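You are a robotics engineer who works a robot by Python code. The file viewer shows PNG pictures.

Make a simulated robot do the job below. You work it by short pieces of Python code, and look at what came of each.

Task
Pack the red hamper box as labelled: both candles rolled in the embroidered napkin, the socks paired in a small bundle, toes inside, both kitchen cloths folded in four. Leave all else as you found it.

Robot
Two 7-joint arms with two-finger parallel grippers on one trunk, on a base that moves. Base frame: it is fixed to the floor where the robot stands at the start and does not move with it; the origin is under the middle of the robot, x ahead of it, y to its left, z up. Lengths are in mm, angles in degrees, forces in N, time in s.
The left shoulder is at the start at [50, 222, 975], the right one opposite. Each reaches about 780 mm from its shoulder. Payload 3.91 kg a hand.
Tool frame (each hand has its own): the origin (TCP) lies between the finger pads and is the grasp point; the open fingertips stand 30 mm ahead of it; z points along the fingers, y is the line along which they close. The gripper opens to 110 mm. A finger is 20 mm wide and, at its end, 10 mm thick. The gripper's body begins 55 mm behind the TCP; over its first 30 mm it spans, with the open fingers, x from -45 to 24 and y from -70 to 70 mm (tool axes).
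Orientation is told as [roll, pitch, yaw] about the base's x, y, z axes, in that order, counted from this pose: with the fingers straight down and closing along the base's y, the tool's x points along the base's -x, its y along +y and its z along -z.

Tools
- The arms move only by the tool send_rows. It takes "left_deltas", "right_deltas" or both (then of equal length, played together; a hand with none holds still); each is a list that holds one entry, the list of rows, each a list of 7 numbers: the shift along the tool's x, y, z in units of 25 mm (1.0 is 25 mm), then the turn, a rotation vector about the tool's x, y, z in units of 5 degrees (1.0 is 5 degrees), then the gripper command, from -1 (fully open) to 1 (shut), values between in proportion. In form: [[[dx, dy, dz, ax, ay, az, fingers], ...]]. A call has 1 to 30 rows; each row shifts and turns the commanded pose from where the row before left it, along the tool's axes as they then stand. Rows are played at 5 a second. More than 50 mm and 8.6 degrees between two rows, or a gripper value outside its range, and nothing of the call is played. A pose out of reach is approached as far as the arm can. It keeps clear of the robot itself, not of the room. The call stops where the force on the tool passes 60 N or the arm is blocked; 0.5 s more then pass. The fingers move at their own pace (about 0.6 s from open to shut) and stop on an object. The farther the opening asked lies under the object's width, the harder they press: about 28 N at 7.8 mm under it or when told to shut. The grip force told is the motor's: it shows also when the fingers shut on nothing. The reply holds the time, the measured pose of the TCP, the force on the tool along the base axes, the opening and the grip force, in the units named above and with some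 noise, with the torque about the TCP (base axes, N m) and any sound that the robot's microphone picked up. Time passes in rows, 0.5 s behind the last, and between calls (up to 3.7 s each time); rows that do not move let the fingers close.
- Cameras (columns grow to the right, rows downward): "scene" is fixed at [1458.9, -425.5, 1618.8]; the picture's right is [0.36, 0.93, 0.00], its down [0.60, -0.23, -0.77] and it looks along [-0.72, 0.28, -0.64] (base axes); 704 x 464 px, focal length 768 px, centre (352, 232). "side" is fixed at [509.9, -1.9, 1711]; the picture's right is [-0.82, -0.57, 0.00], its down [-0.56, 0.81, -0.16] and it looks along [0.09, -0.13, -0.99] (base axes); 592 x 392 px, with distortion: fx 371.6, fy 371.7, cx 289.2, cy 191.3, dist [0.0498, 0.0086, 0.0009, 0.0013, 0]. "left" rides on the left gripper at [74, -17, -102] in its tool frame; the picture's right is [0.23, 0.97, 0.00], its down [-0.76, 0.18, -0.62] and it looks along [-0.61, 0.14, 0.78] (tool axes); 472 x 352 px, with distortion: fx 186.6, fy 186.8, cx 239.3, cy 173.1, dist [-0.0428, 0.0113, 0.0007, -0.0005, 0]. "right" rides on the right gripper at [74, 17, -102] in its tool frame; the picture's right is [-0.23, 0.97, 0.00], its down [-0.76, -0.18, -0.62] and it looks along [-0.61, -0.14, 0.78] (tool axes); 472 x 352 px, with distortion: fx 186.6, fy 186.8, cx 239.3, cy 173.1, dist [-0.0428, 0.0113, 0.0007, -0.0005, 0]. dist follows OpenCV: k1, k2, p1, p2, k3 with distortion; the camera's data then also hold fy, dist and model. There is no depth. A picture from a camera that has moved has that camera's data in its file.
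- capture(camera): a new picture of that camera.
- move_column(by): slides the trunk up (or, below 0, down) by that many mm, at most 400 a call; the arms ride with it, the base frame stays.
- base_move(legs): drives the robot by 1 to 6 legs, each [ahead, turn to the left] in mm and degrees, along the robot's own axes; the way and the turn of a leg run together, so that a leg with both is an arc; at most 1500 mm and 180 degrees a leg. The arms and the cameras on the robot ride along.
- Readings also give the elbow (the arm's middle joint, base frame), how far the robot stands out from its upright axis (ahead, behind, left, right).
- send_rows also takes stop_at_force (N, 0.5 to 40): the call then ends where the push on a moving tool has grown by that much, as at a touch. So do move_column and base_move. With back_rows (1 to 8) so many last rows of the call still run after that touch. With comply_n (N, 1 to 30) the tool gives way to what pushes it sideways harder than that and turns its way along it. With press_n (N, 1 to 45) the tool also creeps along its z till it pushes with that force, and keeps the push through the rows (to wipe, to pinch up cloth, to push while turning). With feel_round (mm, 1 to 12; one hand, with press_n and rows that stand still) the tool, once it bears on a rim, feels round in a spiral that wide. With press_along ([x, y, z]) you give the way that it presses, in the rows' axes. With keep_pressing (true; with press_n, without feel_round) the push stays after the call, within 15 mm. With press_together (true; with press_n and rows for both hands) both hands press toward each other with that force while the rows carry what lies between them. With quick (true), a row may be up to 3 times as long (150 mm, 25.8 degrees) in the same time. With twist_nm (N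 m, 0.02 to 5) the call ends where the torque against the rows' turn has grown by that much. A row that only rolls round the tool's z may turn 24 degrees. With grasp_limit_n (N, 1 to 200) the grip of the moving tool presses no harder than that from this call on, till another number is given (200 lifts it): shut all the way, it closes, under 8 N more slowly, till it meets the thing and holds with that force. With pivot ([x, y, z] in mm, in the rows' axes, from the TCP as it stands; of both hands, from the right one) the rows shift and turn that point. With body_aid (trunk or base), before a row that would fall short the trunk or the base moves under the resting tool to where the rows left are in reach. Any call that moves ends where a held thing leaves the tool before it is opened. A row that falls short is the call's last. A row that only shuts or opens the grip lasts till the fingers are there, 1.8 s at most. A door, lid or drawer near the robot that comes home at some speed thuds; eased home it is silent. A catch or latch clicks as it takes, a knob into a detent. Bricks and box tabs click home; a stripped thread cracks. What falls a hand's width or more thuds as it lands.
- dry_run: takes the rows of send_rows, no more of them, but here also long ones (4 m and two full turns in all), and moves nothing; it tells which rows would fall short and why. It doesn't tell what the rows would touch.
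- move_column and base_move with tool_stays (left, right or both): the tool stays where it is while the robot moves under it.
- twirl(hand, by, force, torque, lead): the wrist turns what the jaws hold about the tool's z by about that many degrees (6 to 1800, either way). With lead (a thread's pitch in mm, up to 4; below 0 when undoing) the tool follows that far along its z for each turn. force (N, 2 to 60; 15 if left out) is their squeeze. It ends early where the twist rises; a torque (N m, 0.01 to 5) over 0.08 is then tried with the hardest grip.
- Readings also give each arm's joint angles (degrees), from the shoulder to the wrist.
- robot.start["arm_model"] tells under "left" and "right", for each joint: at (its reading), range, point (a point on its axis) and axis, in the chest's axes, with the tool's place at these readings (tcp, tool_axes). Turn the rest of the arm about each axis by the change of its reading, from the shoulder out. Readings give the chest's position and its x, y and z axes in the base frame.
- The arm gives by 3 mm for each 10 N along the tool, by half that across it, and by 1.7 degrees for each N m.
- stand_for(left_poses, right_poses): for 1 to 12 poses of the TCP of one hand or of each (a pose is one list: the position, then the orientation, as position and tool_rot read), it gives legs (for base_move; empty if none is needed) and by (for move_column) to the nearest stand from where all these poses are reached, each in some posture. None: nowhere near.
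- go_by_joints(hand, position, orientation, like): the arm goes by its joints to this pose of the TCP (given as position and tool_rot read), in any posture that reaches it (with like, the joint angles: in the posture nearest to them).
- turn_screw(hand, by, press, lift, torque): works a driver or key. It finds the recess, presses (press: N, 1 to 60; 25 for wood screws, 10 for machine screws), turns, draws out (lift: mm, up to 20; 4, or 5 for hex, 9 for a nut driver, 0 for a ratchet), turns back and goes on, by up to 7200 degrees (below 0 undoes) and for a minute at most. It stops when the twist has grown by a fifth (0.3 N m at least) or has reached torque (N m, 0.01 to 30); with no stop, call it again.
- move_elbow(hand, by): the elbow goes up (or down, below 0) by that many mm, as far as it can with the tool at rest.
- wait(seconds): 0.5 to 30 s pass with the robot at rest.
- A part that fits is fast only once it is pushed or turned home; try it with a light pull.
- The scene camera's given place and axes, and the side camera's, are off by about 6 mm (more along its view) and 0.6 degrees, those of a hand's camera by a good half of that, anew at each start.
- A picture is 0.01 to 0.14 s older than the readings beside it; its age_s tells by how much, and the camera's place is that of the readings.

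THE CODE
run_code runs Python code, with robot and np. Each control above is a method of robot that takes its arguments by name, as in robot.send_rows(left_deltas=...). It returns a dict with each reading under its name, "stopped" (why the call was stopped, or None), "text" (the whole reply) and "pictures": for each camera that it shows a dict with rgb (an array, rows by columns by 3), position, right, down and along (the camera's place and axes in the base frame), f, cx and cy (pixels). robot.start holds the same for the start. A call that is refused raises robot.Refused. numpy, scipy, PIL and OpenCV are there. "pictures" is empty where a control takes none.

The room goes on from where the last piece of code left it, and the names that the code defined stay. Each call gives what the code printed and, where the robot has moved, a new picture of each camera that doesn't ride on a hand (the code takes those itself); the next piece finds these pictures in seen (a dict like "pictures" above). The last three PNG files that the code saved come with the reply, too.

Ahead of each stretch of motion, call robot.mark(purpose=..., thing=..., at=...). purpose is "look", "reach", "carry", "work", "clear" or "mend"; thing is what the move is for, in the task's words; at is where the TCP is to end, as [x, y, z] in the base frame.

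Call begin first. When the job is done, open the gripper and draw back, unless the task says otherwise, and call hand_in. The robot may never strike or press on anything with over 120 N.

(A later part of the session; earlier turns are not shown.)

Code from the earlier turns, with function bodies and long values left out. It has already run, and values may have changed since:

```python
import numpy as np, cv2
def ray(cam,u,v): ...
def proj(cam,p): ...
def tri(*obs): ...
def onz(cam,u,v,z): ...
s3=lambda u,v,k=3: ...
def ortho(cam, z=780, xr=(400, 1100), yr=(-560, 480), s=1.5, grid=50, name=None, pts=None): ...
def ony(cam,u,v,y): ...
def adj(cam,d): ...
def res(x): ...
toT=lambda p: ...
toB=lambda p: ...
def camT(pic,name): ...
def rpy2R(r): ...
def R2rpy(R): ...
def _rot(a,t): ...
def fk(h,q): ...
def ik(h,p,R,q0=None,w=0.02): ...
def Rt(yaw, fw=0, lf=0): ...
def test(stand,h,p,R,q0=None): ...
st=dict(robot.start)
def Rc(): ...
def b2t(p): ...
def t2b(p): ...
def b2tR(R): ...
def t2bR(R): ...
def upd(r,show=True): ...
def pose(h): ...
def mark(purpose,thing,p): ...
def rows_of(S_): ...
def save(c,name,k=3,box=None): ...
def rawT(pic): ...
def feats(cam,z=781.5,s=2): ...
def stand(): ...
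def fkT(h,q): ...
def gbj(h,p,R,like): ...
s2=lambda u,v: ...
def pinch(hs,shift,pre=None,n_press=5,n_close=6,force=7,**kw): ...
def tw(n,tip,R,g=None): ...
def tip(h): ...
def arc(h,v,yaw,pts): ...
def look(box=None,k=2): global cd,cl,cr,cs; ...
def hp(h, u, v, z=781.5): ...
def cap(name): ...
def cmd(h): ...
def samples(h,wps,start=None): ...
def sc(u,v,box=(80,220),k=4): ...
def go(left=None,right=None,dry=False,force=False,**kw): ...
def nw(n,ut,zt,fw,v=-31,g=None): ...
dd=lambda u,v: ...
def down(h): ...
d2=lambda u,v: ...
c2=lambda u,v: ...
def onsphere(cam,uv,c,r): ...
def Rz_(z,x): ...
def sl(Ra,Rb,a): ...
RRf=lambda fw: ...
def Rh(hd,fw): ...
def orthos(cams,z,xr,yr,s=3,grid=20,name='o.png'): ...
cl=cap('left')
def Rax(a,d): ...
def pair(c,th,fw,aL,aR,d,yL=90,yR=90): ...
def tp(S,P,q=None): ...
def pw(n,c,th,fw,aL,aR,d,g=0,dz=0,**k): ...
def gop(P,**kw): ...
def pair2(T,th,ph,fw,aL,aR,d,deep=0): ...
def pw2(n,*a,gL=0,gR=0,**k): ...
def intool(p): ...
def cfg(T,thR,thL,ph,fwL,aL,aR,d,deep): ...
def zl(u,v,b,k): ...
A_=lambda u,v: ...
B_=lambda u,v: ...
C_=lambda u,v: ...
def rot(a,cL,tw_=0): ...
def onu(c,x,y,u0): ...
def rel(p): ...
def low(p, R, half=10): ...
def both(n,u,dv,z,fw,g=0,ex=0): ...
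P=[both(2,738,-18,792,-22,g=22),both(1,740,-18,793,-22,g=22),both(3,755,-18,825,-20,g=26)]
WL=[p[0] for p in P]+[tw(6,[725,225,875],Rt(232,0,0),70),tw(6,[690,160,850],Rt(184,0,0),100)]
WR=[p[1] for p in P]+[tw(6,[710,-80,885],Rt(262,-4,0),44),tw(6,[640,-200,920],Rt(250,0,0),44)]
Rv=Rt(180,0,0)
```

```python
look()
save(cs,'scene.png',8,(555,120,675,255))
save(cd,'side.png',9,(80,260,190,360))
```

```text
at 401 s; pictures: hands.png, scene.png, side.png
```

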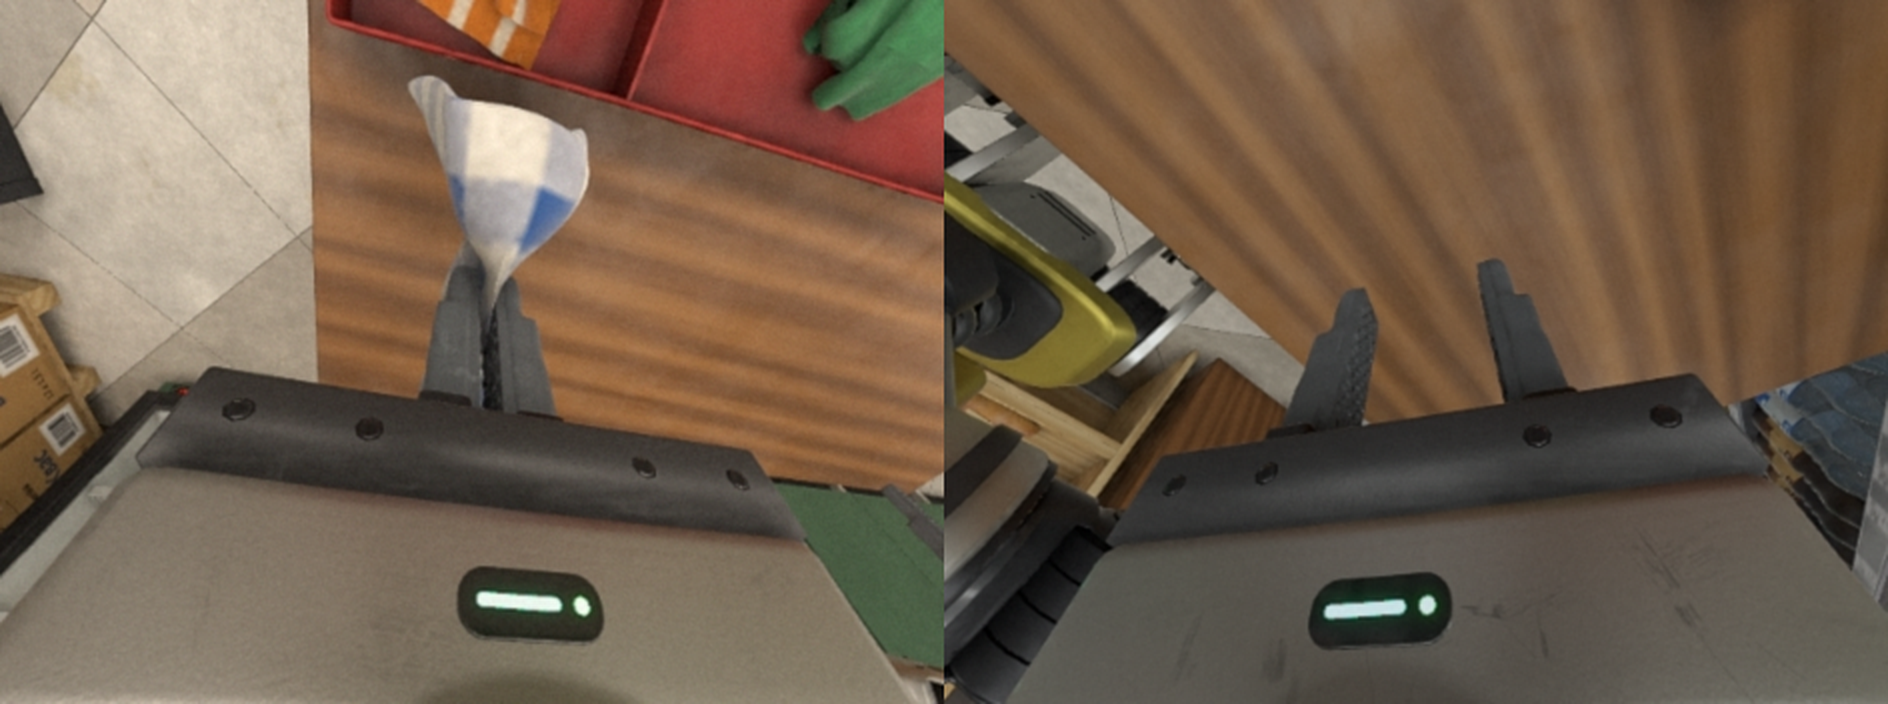

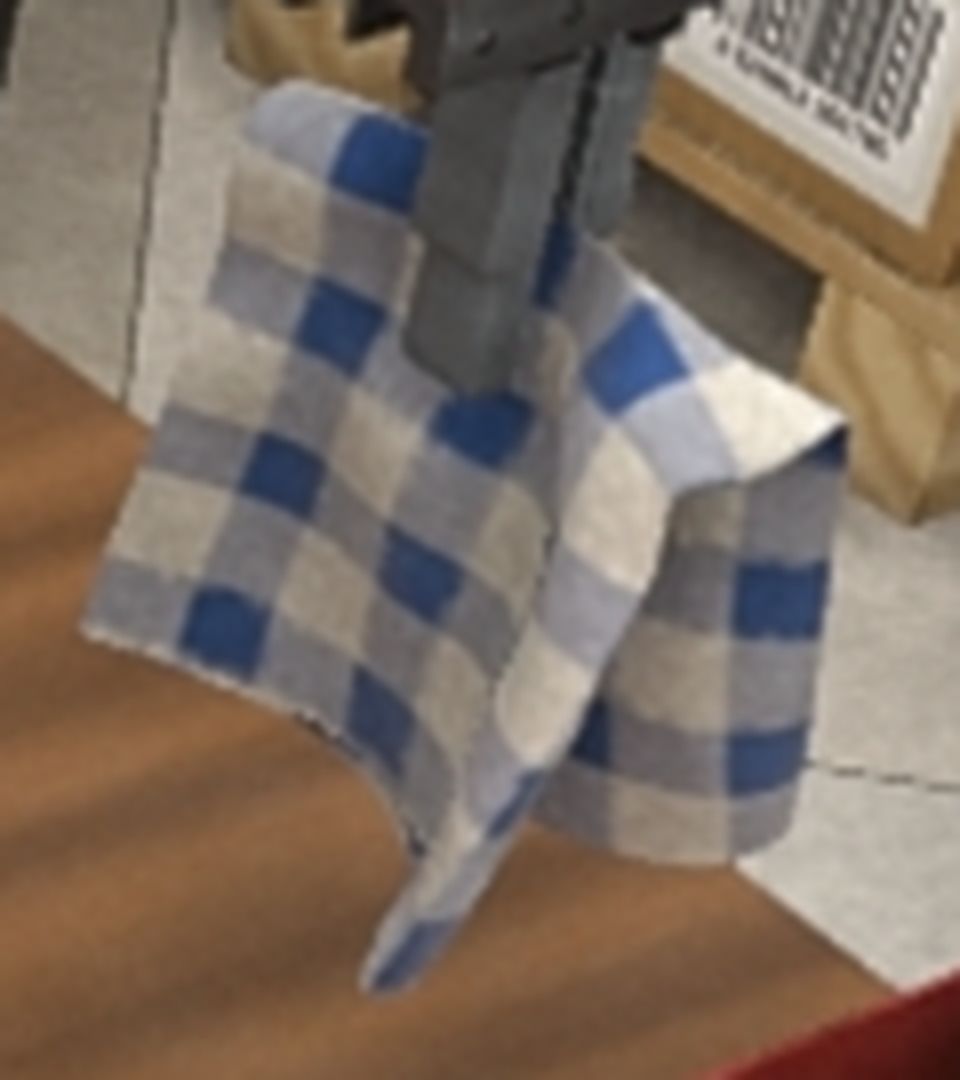

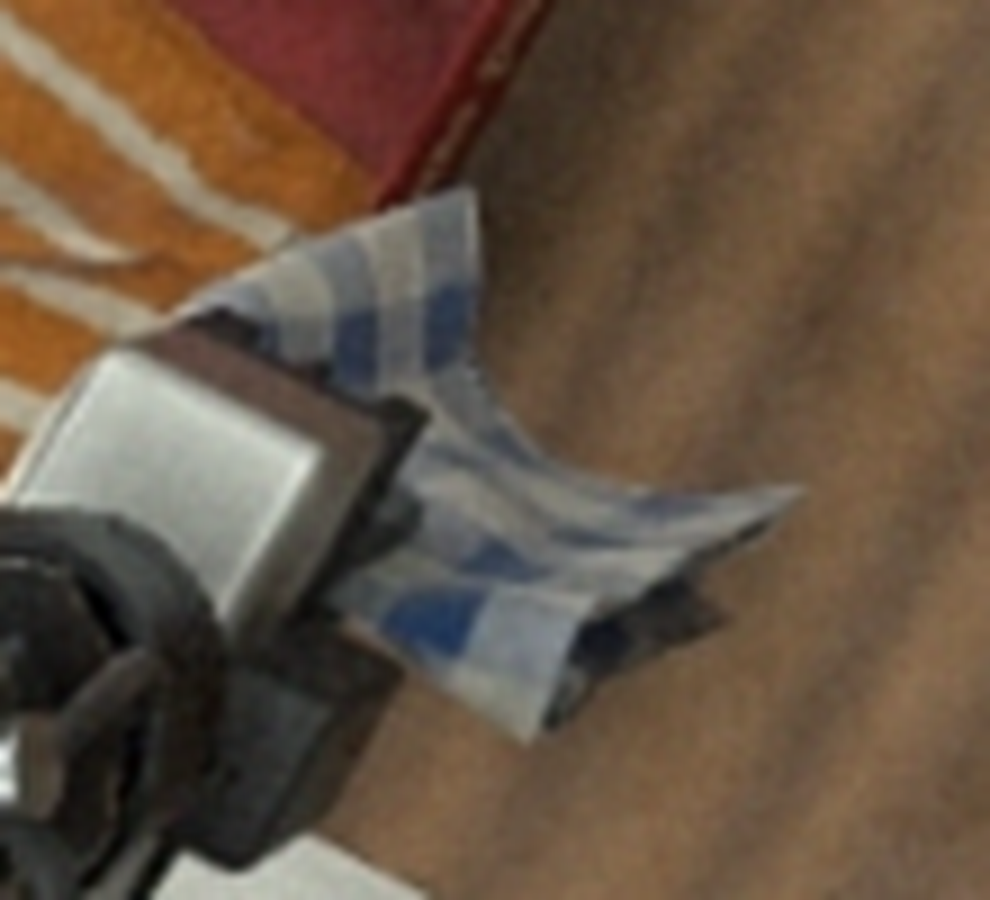

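```python
S_=lambda u,v:(cs,*zl(u,v,(555,120),8));D_=lambda u,v:(cd,*zl(u,v,(80,260),9));L_=lambda u,v:(cl,*zl(u,v,(0,0),2))
for n,obs in [('R far low',[S_(372,990),D_(470,190)]),('R near low',[S_(82,630),D_(803,488)]),('L far low',[S_(780,845),L_(420,80)]),('kink L',[S_(845,425),L_(456,98)]),('kink R',[S_(672,495),L_(565,128)]),('ridge near',[S_(290,85),D_(540,700)])]:
    p_,e=tri(*obs);print(n,p_.round(),e,(p_-tip('left')).round())
print('L near low',onz(*D_(722,622),858).round())
```

```text
R far low [788. 151. 854.] [0.6, 0.6] [  49.  -49. -101.]
R near low [678. 173. 859.] [1.3, 1.3] [-62. -27. -96.]
L far low [801. 242. 864.] [1.0, 1.0] [ 61.  42. -92.]
kink L [802. 219. 972.] [1.2, 1.2] [62. 19. 17.]
kink R [799. 185. 964.] [3.9, 3.9] [ 60. -15.   9.]
ridge near [678. 196. 984.] [2.4, 2.4] [-61.  -4.  28.]
L near low [681. 210. 858.]
at 401 s; pictures: none, as the robot has not moved
```

```python
q0=np.array(st['left_joint angles'])
W1=[tw(5,[835,300,958],Rt(180,6,2),0),tw(4,[905,360,945],Rt(180,10,4),0),tw(4,[914,362,889],Rt(180,9,4),0)]
W2=[tw(4,[920,318,885],Rt(180,9,4),0),tw(4,[927,270,870],Rt(180,8,8),0),tw(4,[932,226,846],Rt(180,7,15),0),tw(3,[935,195,823],Rt(180,6,22),0),tw(3,[935,172,804],Rt(180,5,27),0),(1,None,None,0)]
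for w in W1[1:]+W2[:-1]: print(test(stand(),'left',w[1],w[2],q0))
mark('carry','blue kitchen cloth',W2[1][1])
r=go(left=W1+W2[:2])
look()
save(cd,'side.png',7,(0,220,150,392))
```

```text
(array([ 116.,   35., -107.,   41.,  -80.,   95.,    4.]), np.float64(0.0), array([ 589.,  351., 1082.]))
(array([ 111.,   37., -108.,   43.,  -80.,   90.,    5.]), np.float64(0.0), array([ 595.,  357., 1058.]))
(array([ 110.,   34., -107.,   46.,  -80.,   89.,   11.]), np.float64(0.0), array([ 603.,  344., 1059.]))
(array([ 109.,   27., -109.,   47.,  -81.,   89.,   18.]), np.float64(0.0), array([ 619.,  314., 1057.]))
(array([ 107.,   19., -112.,   45.,  -84.,   90.,   24.]), np.float64(0.0), array([ 635.,  272., 1050.]))
(array([ 103.,   10., -115.,   39.,  -86.,   91.,   26.]), np.float64(0.0), array([ 647.,  227., 1035.]))
(array([ 100.,    2., -118.,   32.,  -88.,   92.,   26.]), np.float64(0.1), array([ 651.,  187., 1016.]))
t 405.7 stopped: None
  left [922.2 266.4 898.2] [ -8.1   7.6 179. ] F [0.3, 0.2, -0.7] w 4.2 gf 28.4 q [ 108   27 -106   47  -84   91   18]
  right [ 641.6 -199.4  950.8] [  -0.1   -0.4 -109.9] F [1.3, 0.7, 0.0] w 44.4 gf 0.0 q [124  48 -94 117 -61  99  -1]
  extra {"left joints allow a turn about the tool's z of": [190.0, -150.0], 'stops so far': 2}
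at 406 s; pictures: scene, side, hands.png, side.png
```

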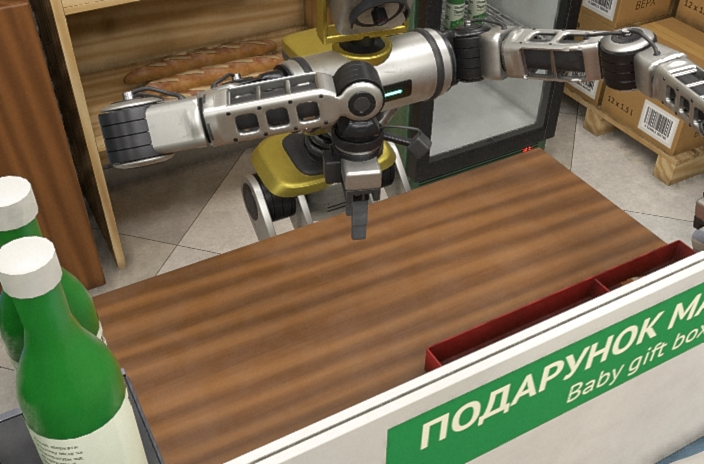

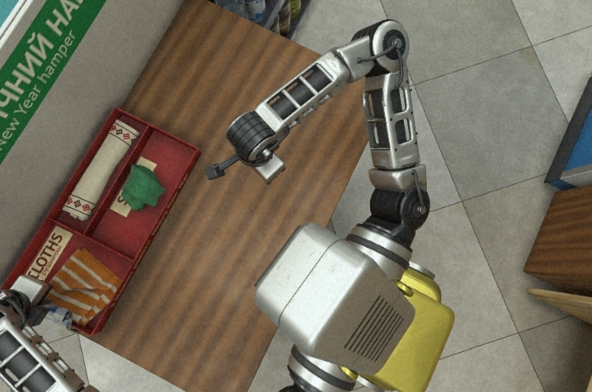

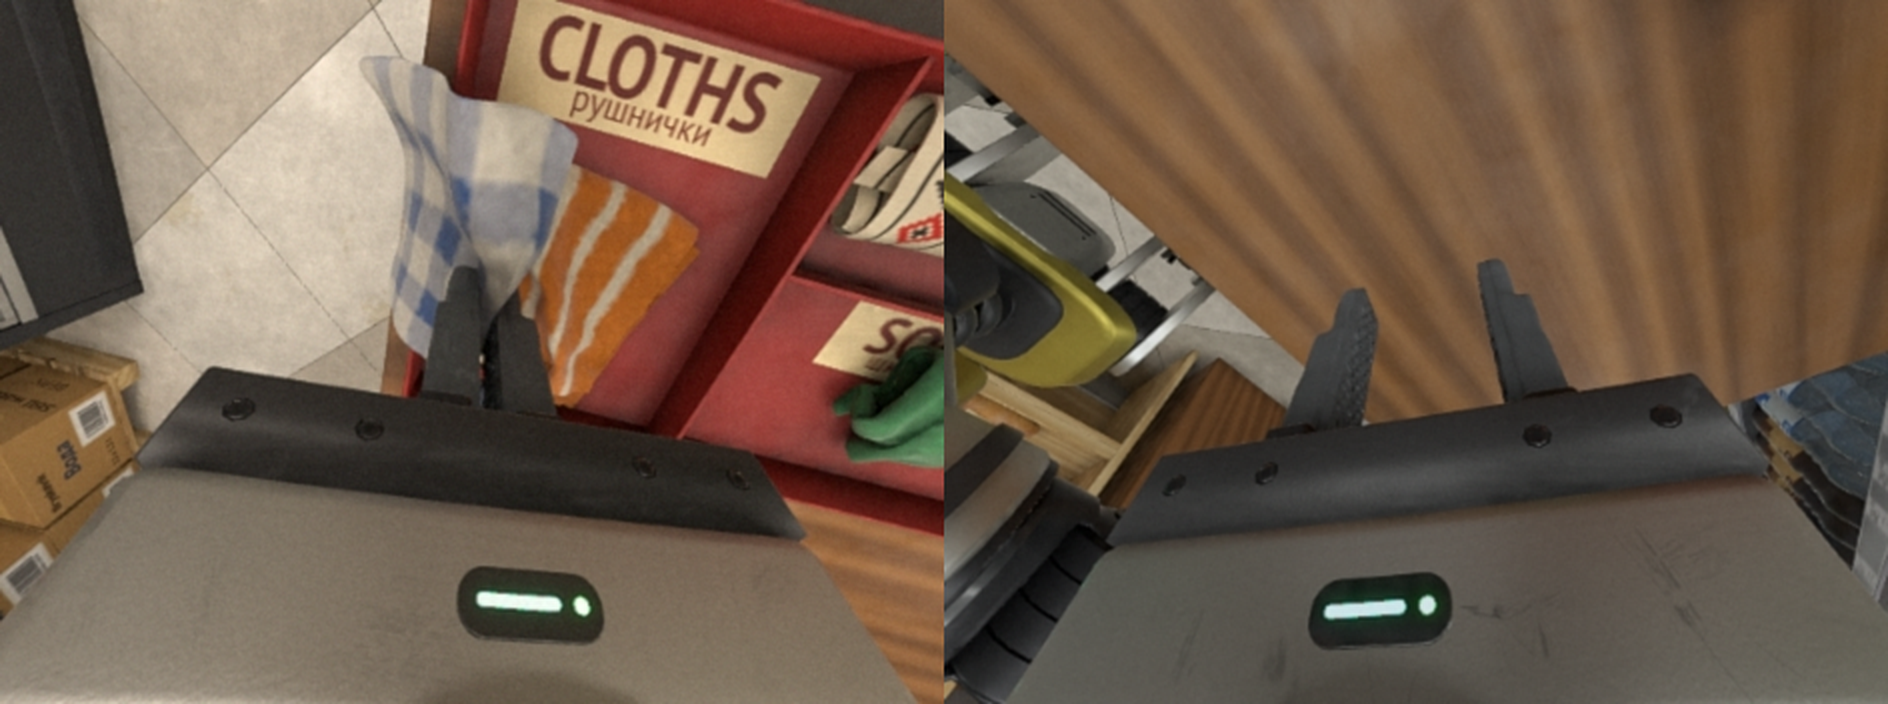

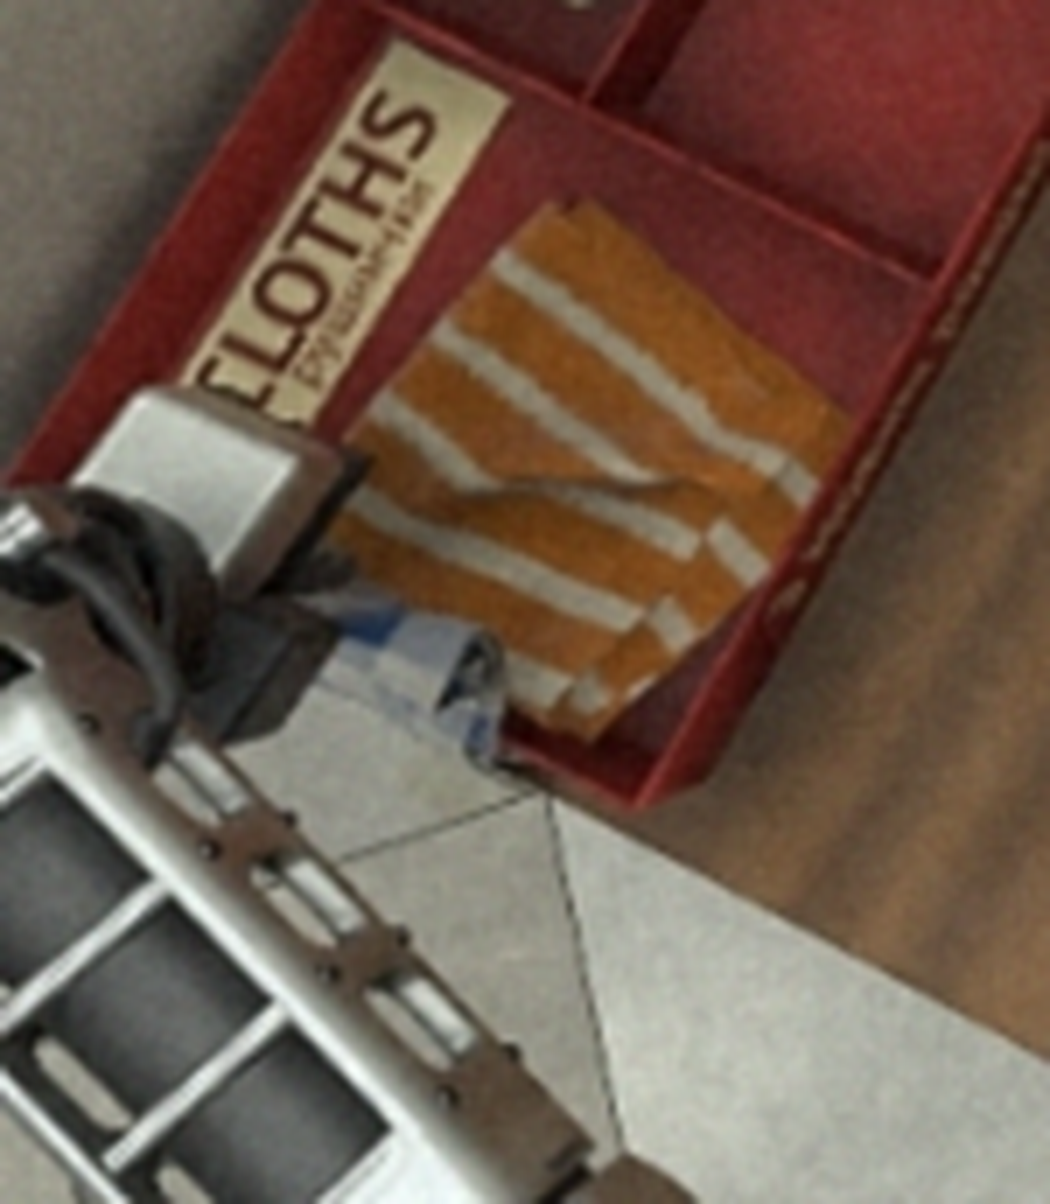

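```python
mark('carry','blue kitchen cloth',W2[-2][1])
r=go(left=W2[2:])
look()
save(cd,'side.png',7,(0,200,150,350))
```

```text
t 408.2 stopped: None
  left [933.  157.7 830.2] [-27.2   4.8 178. ] F [0.5, 1.8, -1.2] w 4.2 gf 28.1 q [  99    2 -114   31  -92   94   26]
  right [ 641.6 -199.5  950.7] [  -0.1   -0.4 -109.9] F [1.3, 1.0, 0.1] w 44.4 gf 0.1 q [124  48 -94 117 -61  99  -1]
  extra {"left joints allow a turn about the tool's z of": [190.0, -140.0], 'stops so far': 2}
at 408 s; pictures: scene, side, hands.png, side.png
```

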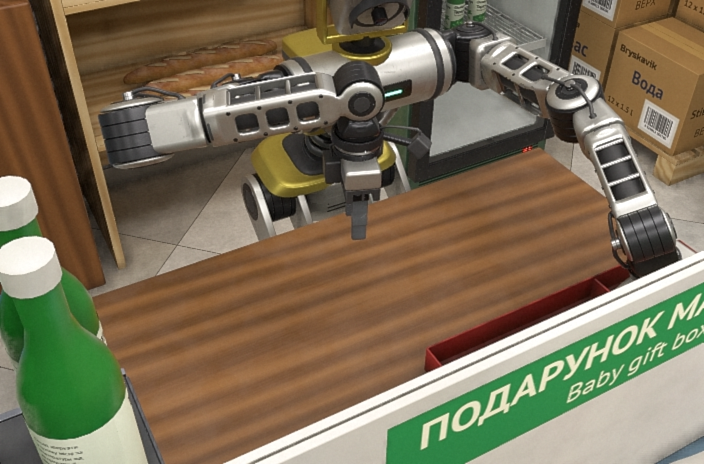

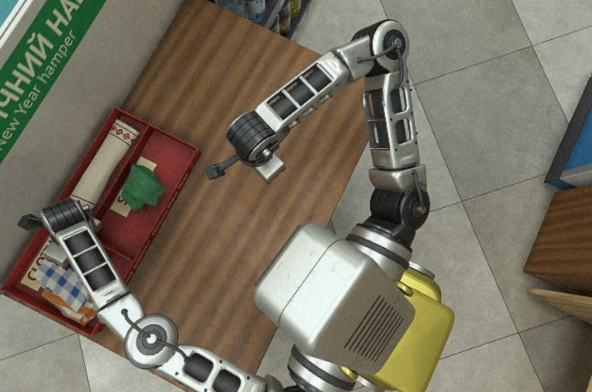

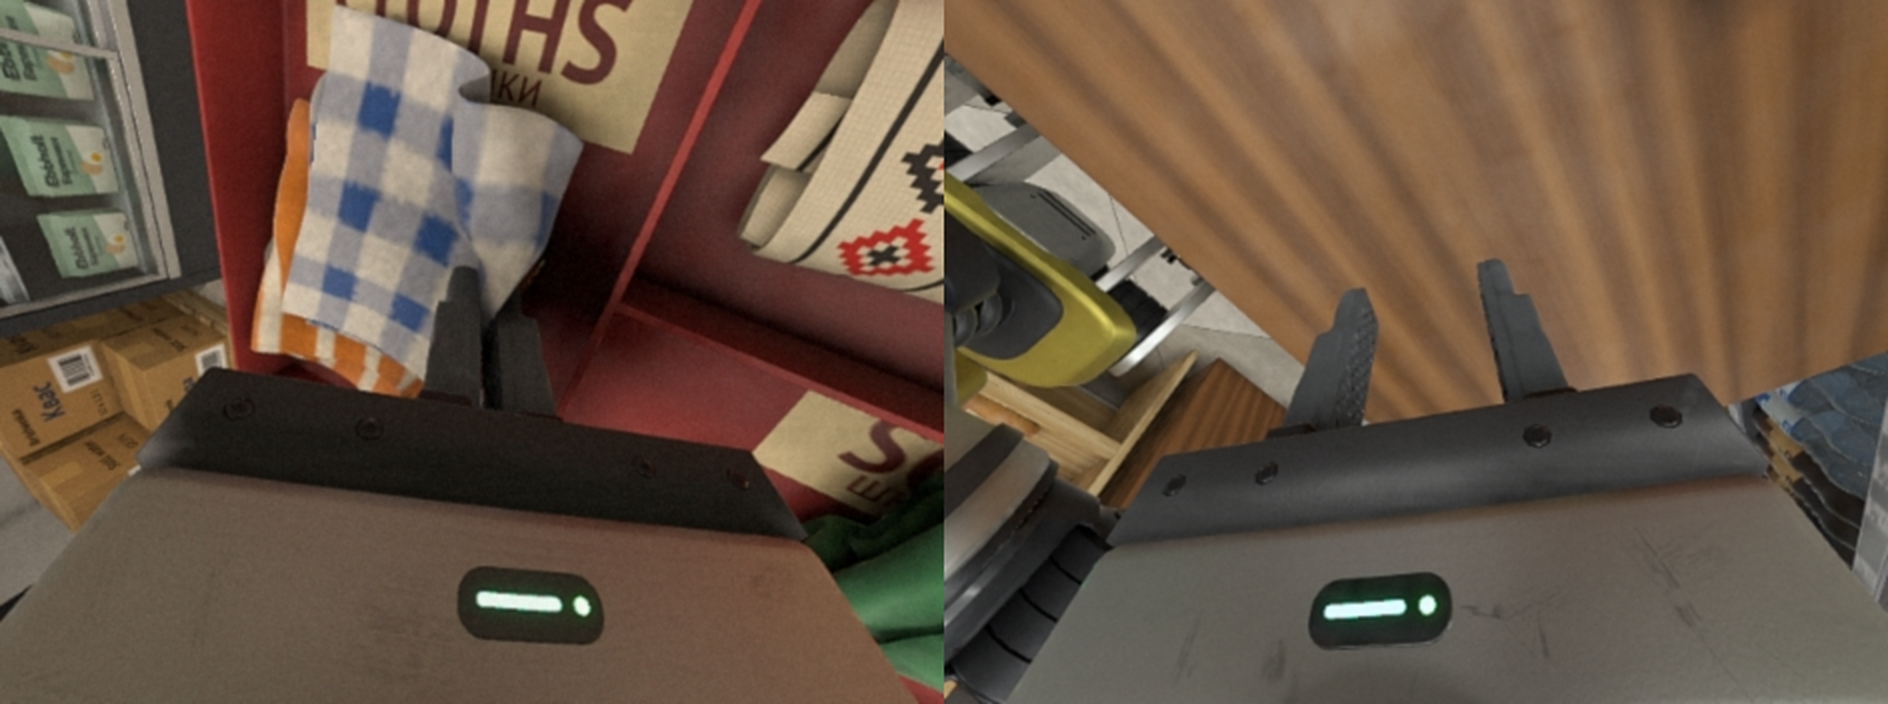

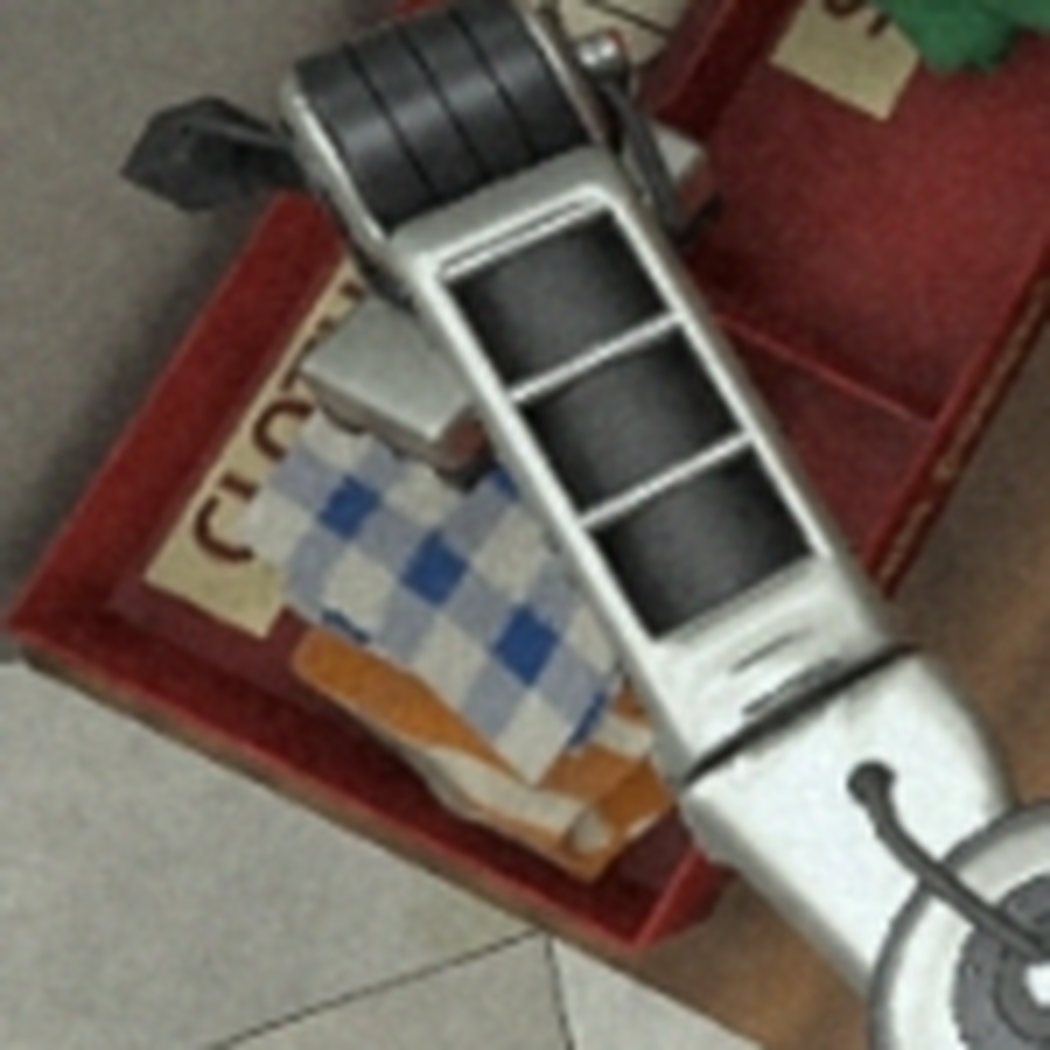

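```python
Rq=Rt(180,5,27)
WL=[tw(2,[935,172,804],Rq,22),(1,None,None,22),tw(4,[929,148,848],Rq,24),tw(5,[880,170,925],Rt(180,10,10),60),(2,None,None,60)]
mark('clear','blue kitchen cloth',WL[-2][1])
r=go(left=WL)
look()
orthos([cl],798,(800,1060),(100,310),s=4,grid=20,name='o1.png')
save(cl,'a.png',4,(110,0,370,190))
```

```text
t 411.1 stopped: None
  left [874.7 165.6 955.3] [-10.1   9.7 178. ] F [0.4, -0.3, -0.1] w 59.8 gf 0.1 q [ 116   24 -104   64  -81   96   37]
  right [ 641.6 -199.6  950.7] [  -0.2   -0.4 -109.9] F [1.6, 0.8, 0.9] w 44.4 gf 0.1 q [123  48 -94 117 -61  98  -1]
  extra {'left_mean force': [0.04, -0.17, -0.2], 'right_mean force': [1.44, 0.99, 0.83], "left joints allow a turn about the tool's z of": [200.0, -140.0], 'stops so far': 2}
at 411 s; pictures: scene, side, hands.png, o1.png, a.png
```

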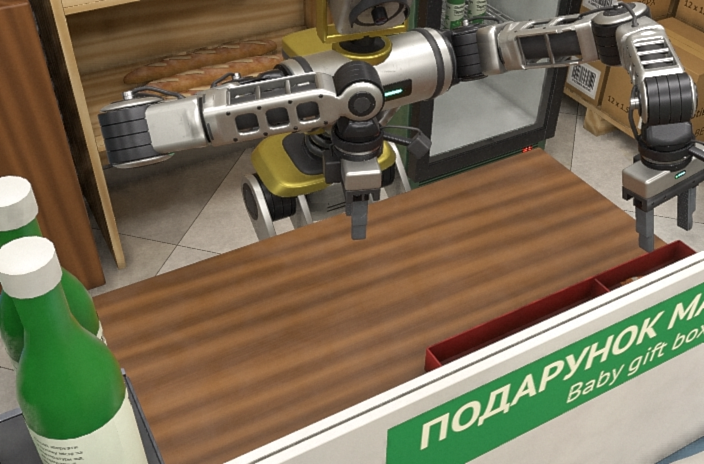

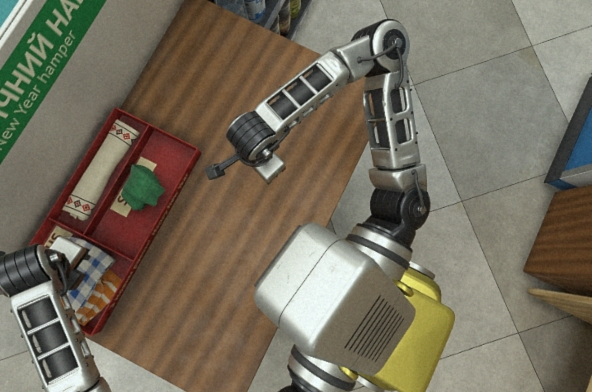

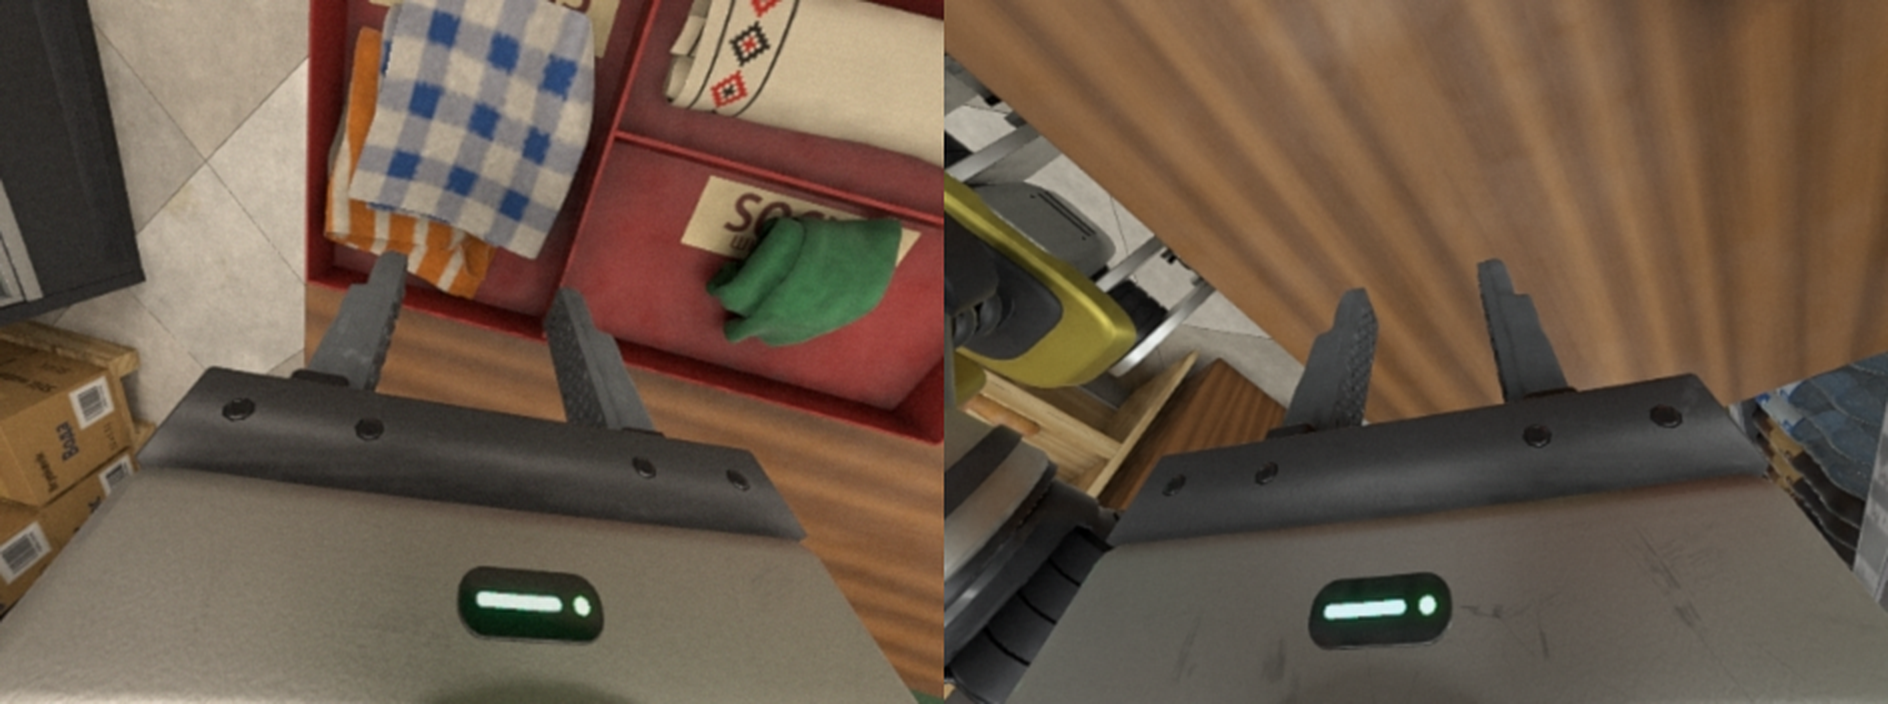

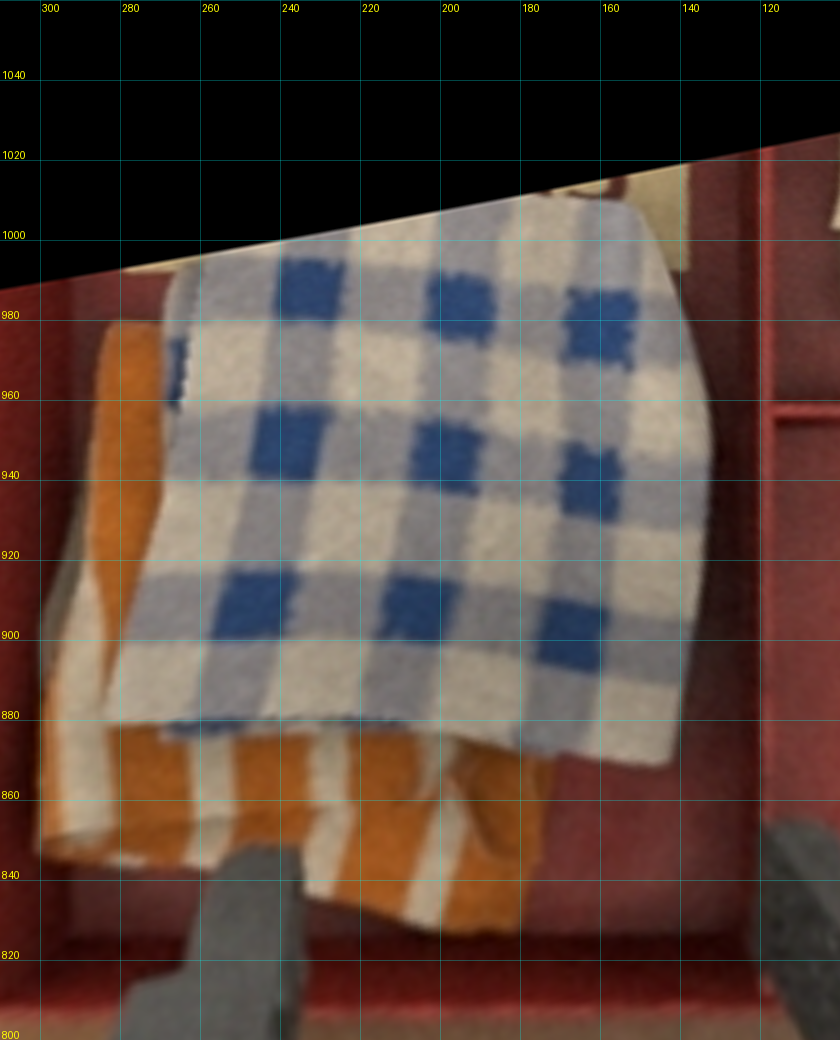

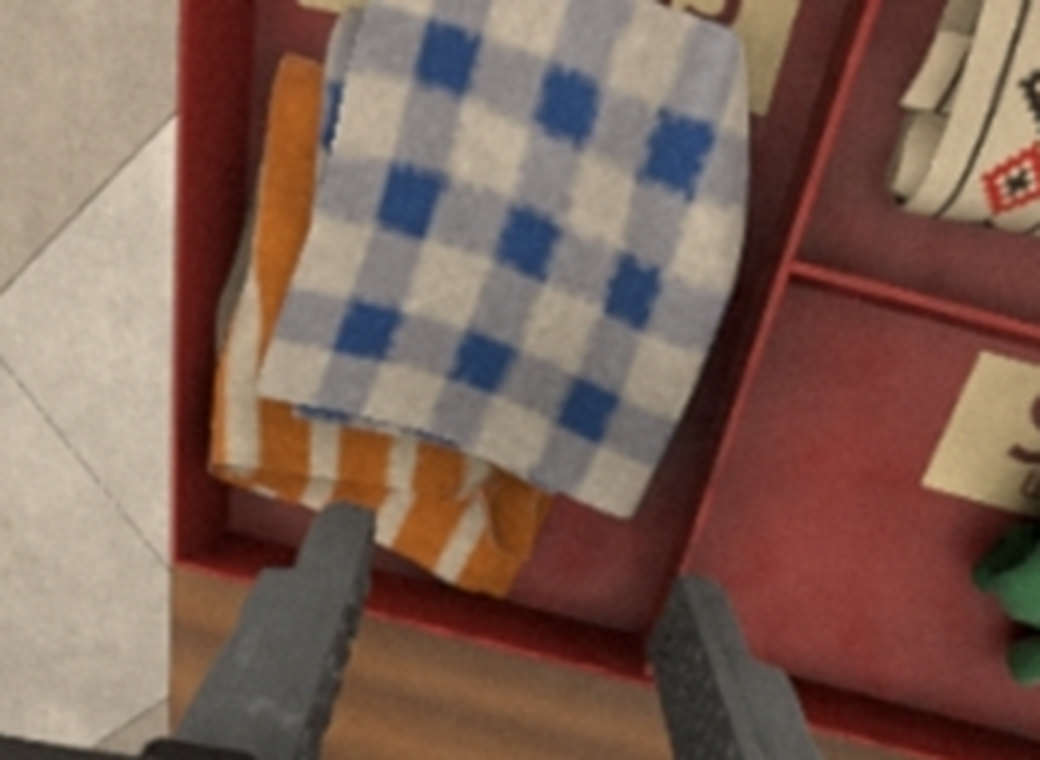

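```python
print(pose('left'), pose('right'))
w=[tw(8,[660,230,950],Rt(185,0,0),110)]
mark('clear','kitchen cloths',[660,230,980])
r=go(left=w, right=[(4,None,None,110)])
print(r['text'] if isinstance(r,dict) and 'text' in r else r)
look()
save(cd,'fin_side.png',2,None)
save(cs,'fin_scene.png',2,None)
```

```text
(array([874.7381721 , 165.59886866, 955.3       ]), array([[ 0.98510301, -0.00482923,  0.17189749],
       [-0.03440055, -0.98493464,  0.16947083],
       [ 0.16848938, -0.17285959, -0.9704282 ]])) (array([ 641.61518191, -199.62707709,  950.7       ]), array([[ 0.34037126,  0.9402741 , -0.00565848],
       [ 0.94026521, -0.34040039, -0.00537621],
       [-0.00698126, -0.00349057, -0.99996954]]))
t 413.3 stopped: None
  left [659.7 230.3 980.3] [   0.2    0.2 -174.9] F [0.8, 0.5, -0.1] w 109.8 gf 0.0 q [129  60 -97 112 -62 107  61]
  right [ 641.8 -199.7  950.7] [  -0.2   -0.4 -109.9] F [1.0, 0.6, 1.1] w 110.0 gf 0.0 q [123  48 -94 117 -61  99  -1]
  extra {"left joints allow a turn about the tool's z of": [230.0, -120.0], "right joints allow a turn about the tool's z of": [200.0, -180.0], 'stops so far': 2}
time_s: 413.3
left_position: [626.0, 303.9, 980.3]
left_tool_rot: [0.2, 0.2, -168.3]
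left_force: [0.8, 0.5, -0.1]
left_ft_torque: [0.12, 0.16, -0.11]
left_gripper_width: 109.8
left_gripper_force: 0.0
left_joint angles: [128.9, 60.1, -97.2, 111.6, -61.7, 107.0, 60.6]
left_elbow: [433.0, 498.0, 1076.0]
right_position: [657.7, -125.3, 950.7]
right_tool_rot: [-0.2, -0.4, -103.3]
right_force: [1.0, 0.6, 1.1]
right_ft_torque: [-0.05, 0.14, -0.05]
right_gripper_width: 110.0
right_gripper_force: 0.0
right_joint angles: [123.4, 48.3, -94.5, 116.8, -60.7, 98.6, -1.2]
right_elbow: [570.0, -394.0, 1090.0]
left joints allow a turn about the tool's z of: [230.0, -120.0]
right joints allow a turn about the tool's z of: [200.0, -180.0]
trunk travel left (down, up): [-217.0, 266.0]
robot x, y, heading: [300.1, 11.0, 5.9]
stands out: [450.0, 290.0, 540.0, 490.0]
chest position: [300.2, 12.1, 974.2]
chest axes: [[0.9951, 0.0989, -0.0001], [-0.0989, 0.9951, 0.0001], [0.0001, -0.0001, 1.0]]
stops so far: 2
at 413 s; pictures: scene, side, hands.png, fin_side.png, fin_scene.png
```

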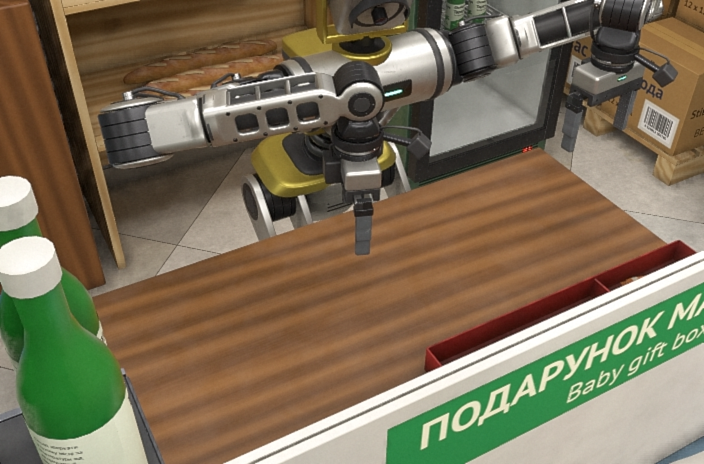

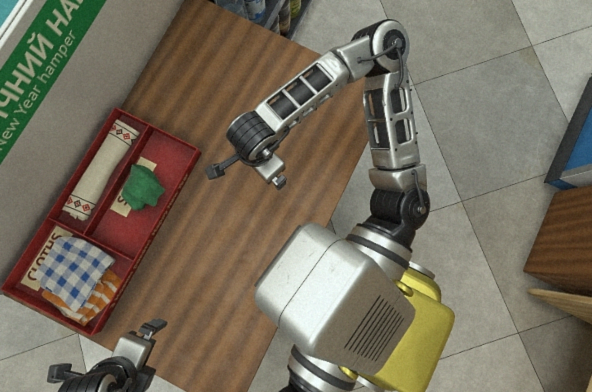

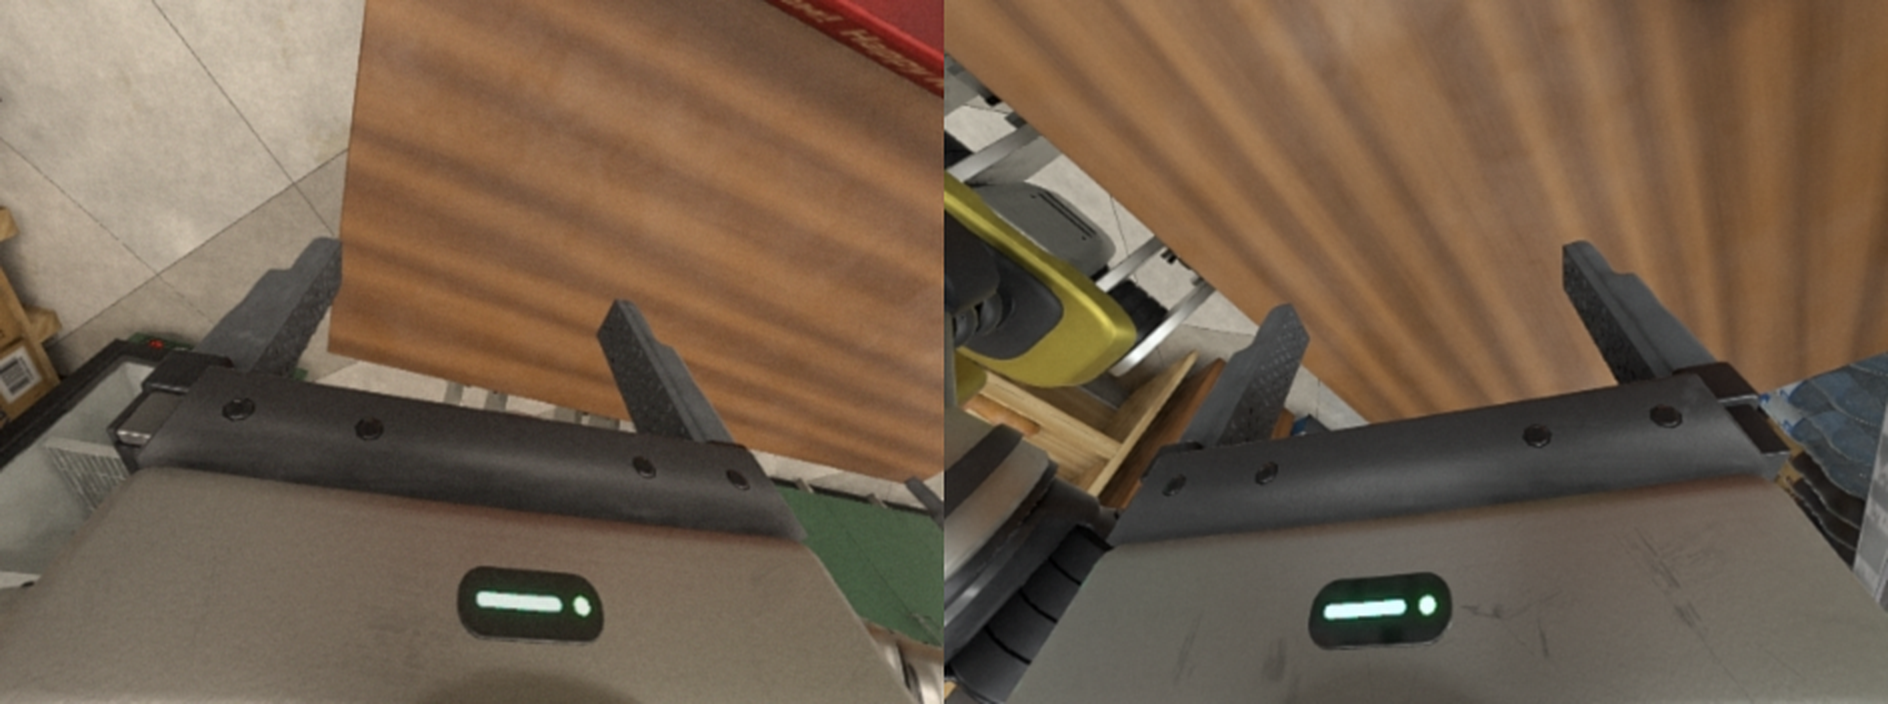

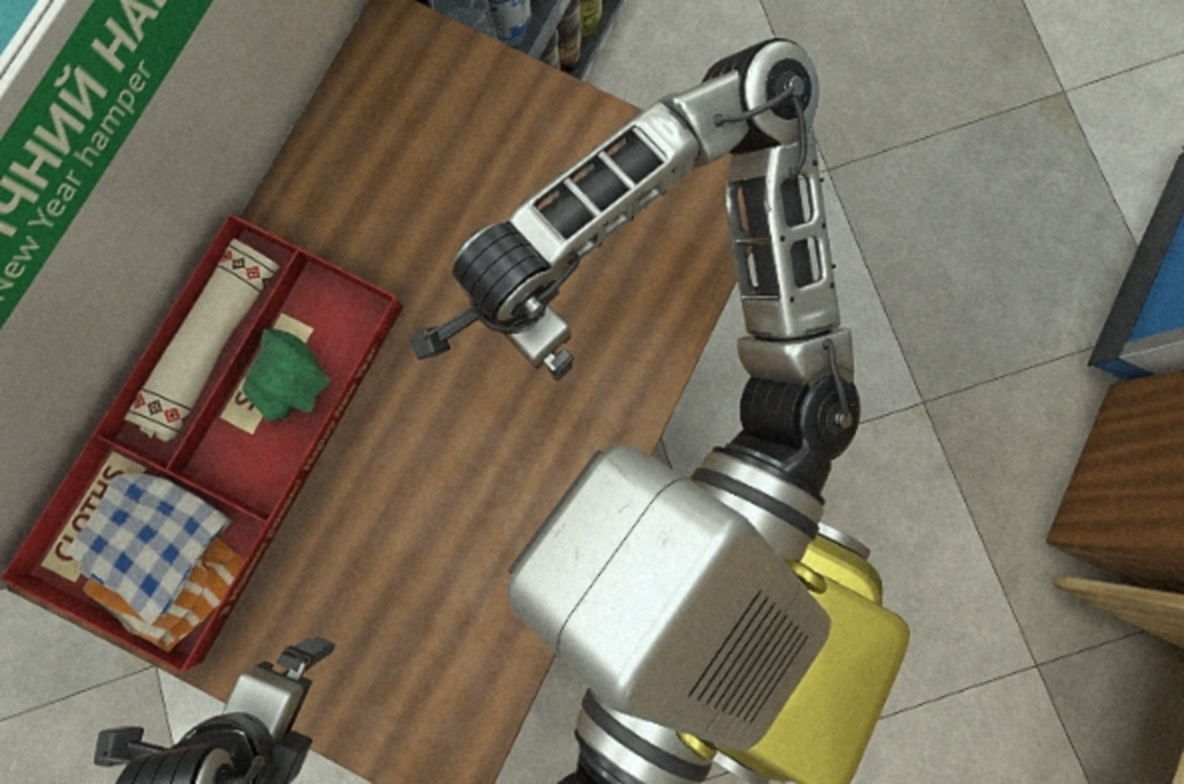

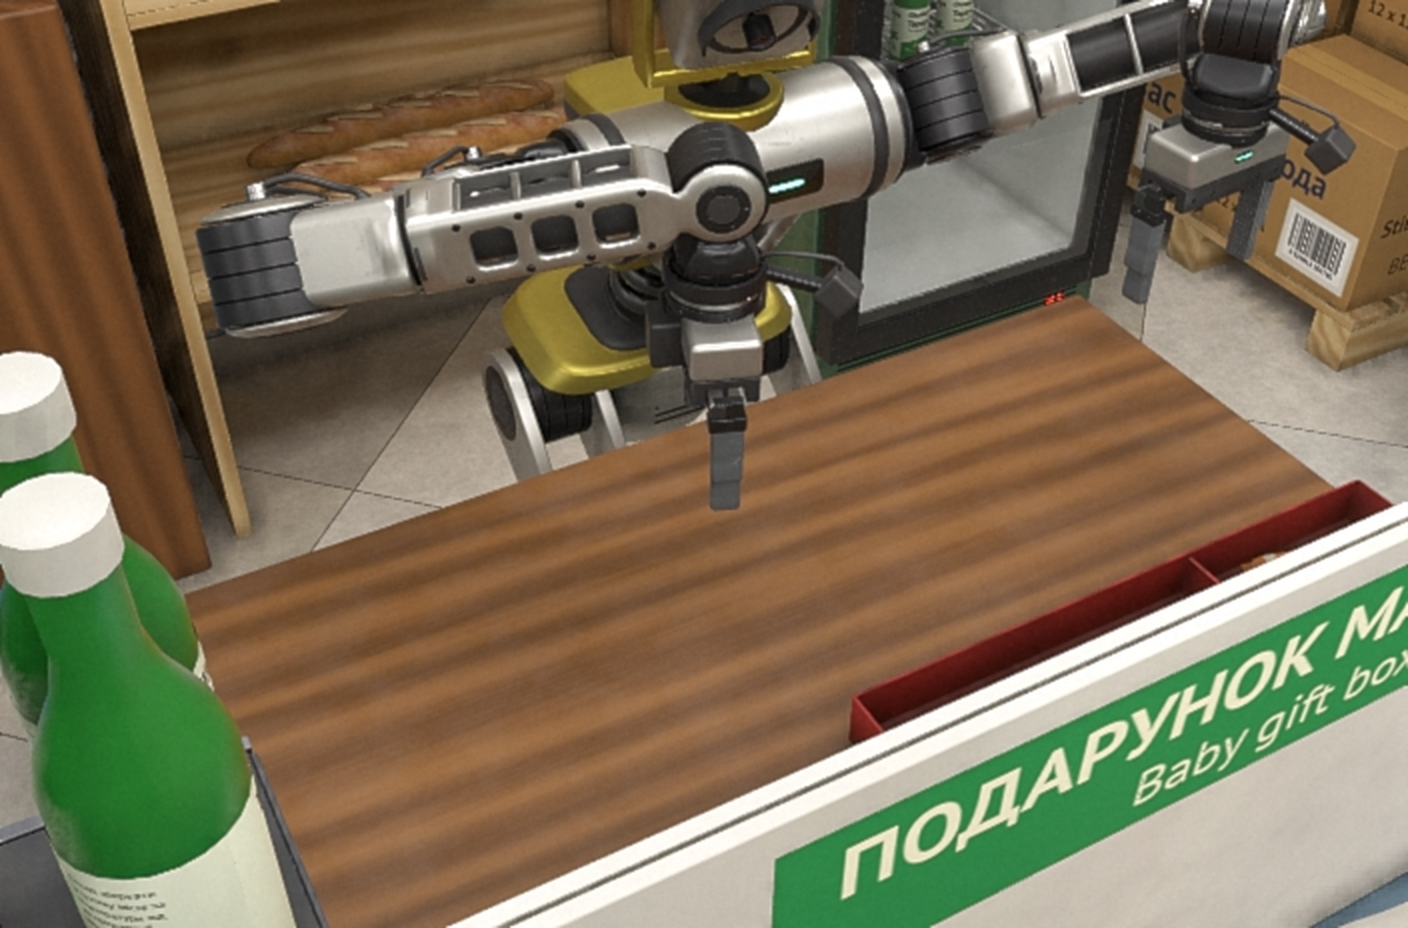

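```python
from PIL import Image
ims=[robot.capture(camera='side')['pictures']['side']['rgb'].astype(float) for _ in range(4)]
m=np.mean(ims,0).astype(np.uint8)
Image.fromarray(m[95:345,0:215]).resize((215*5,250*5),Image.LANCZOS).save('fin_zoom.png')
```

```text
at 413 s; pictures: fin_zoom.png
```

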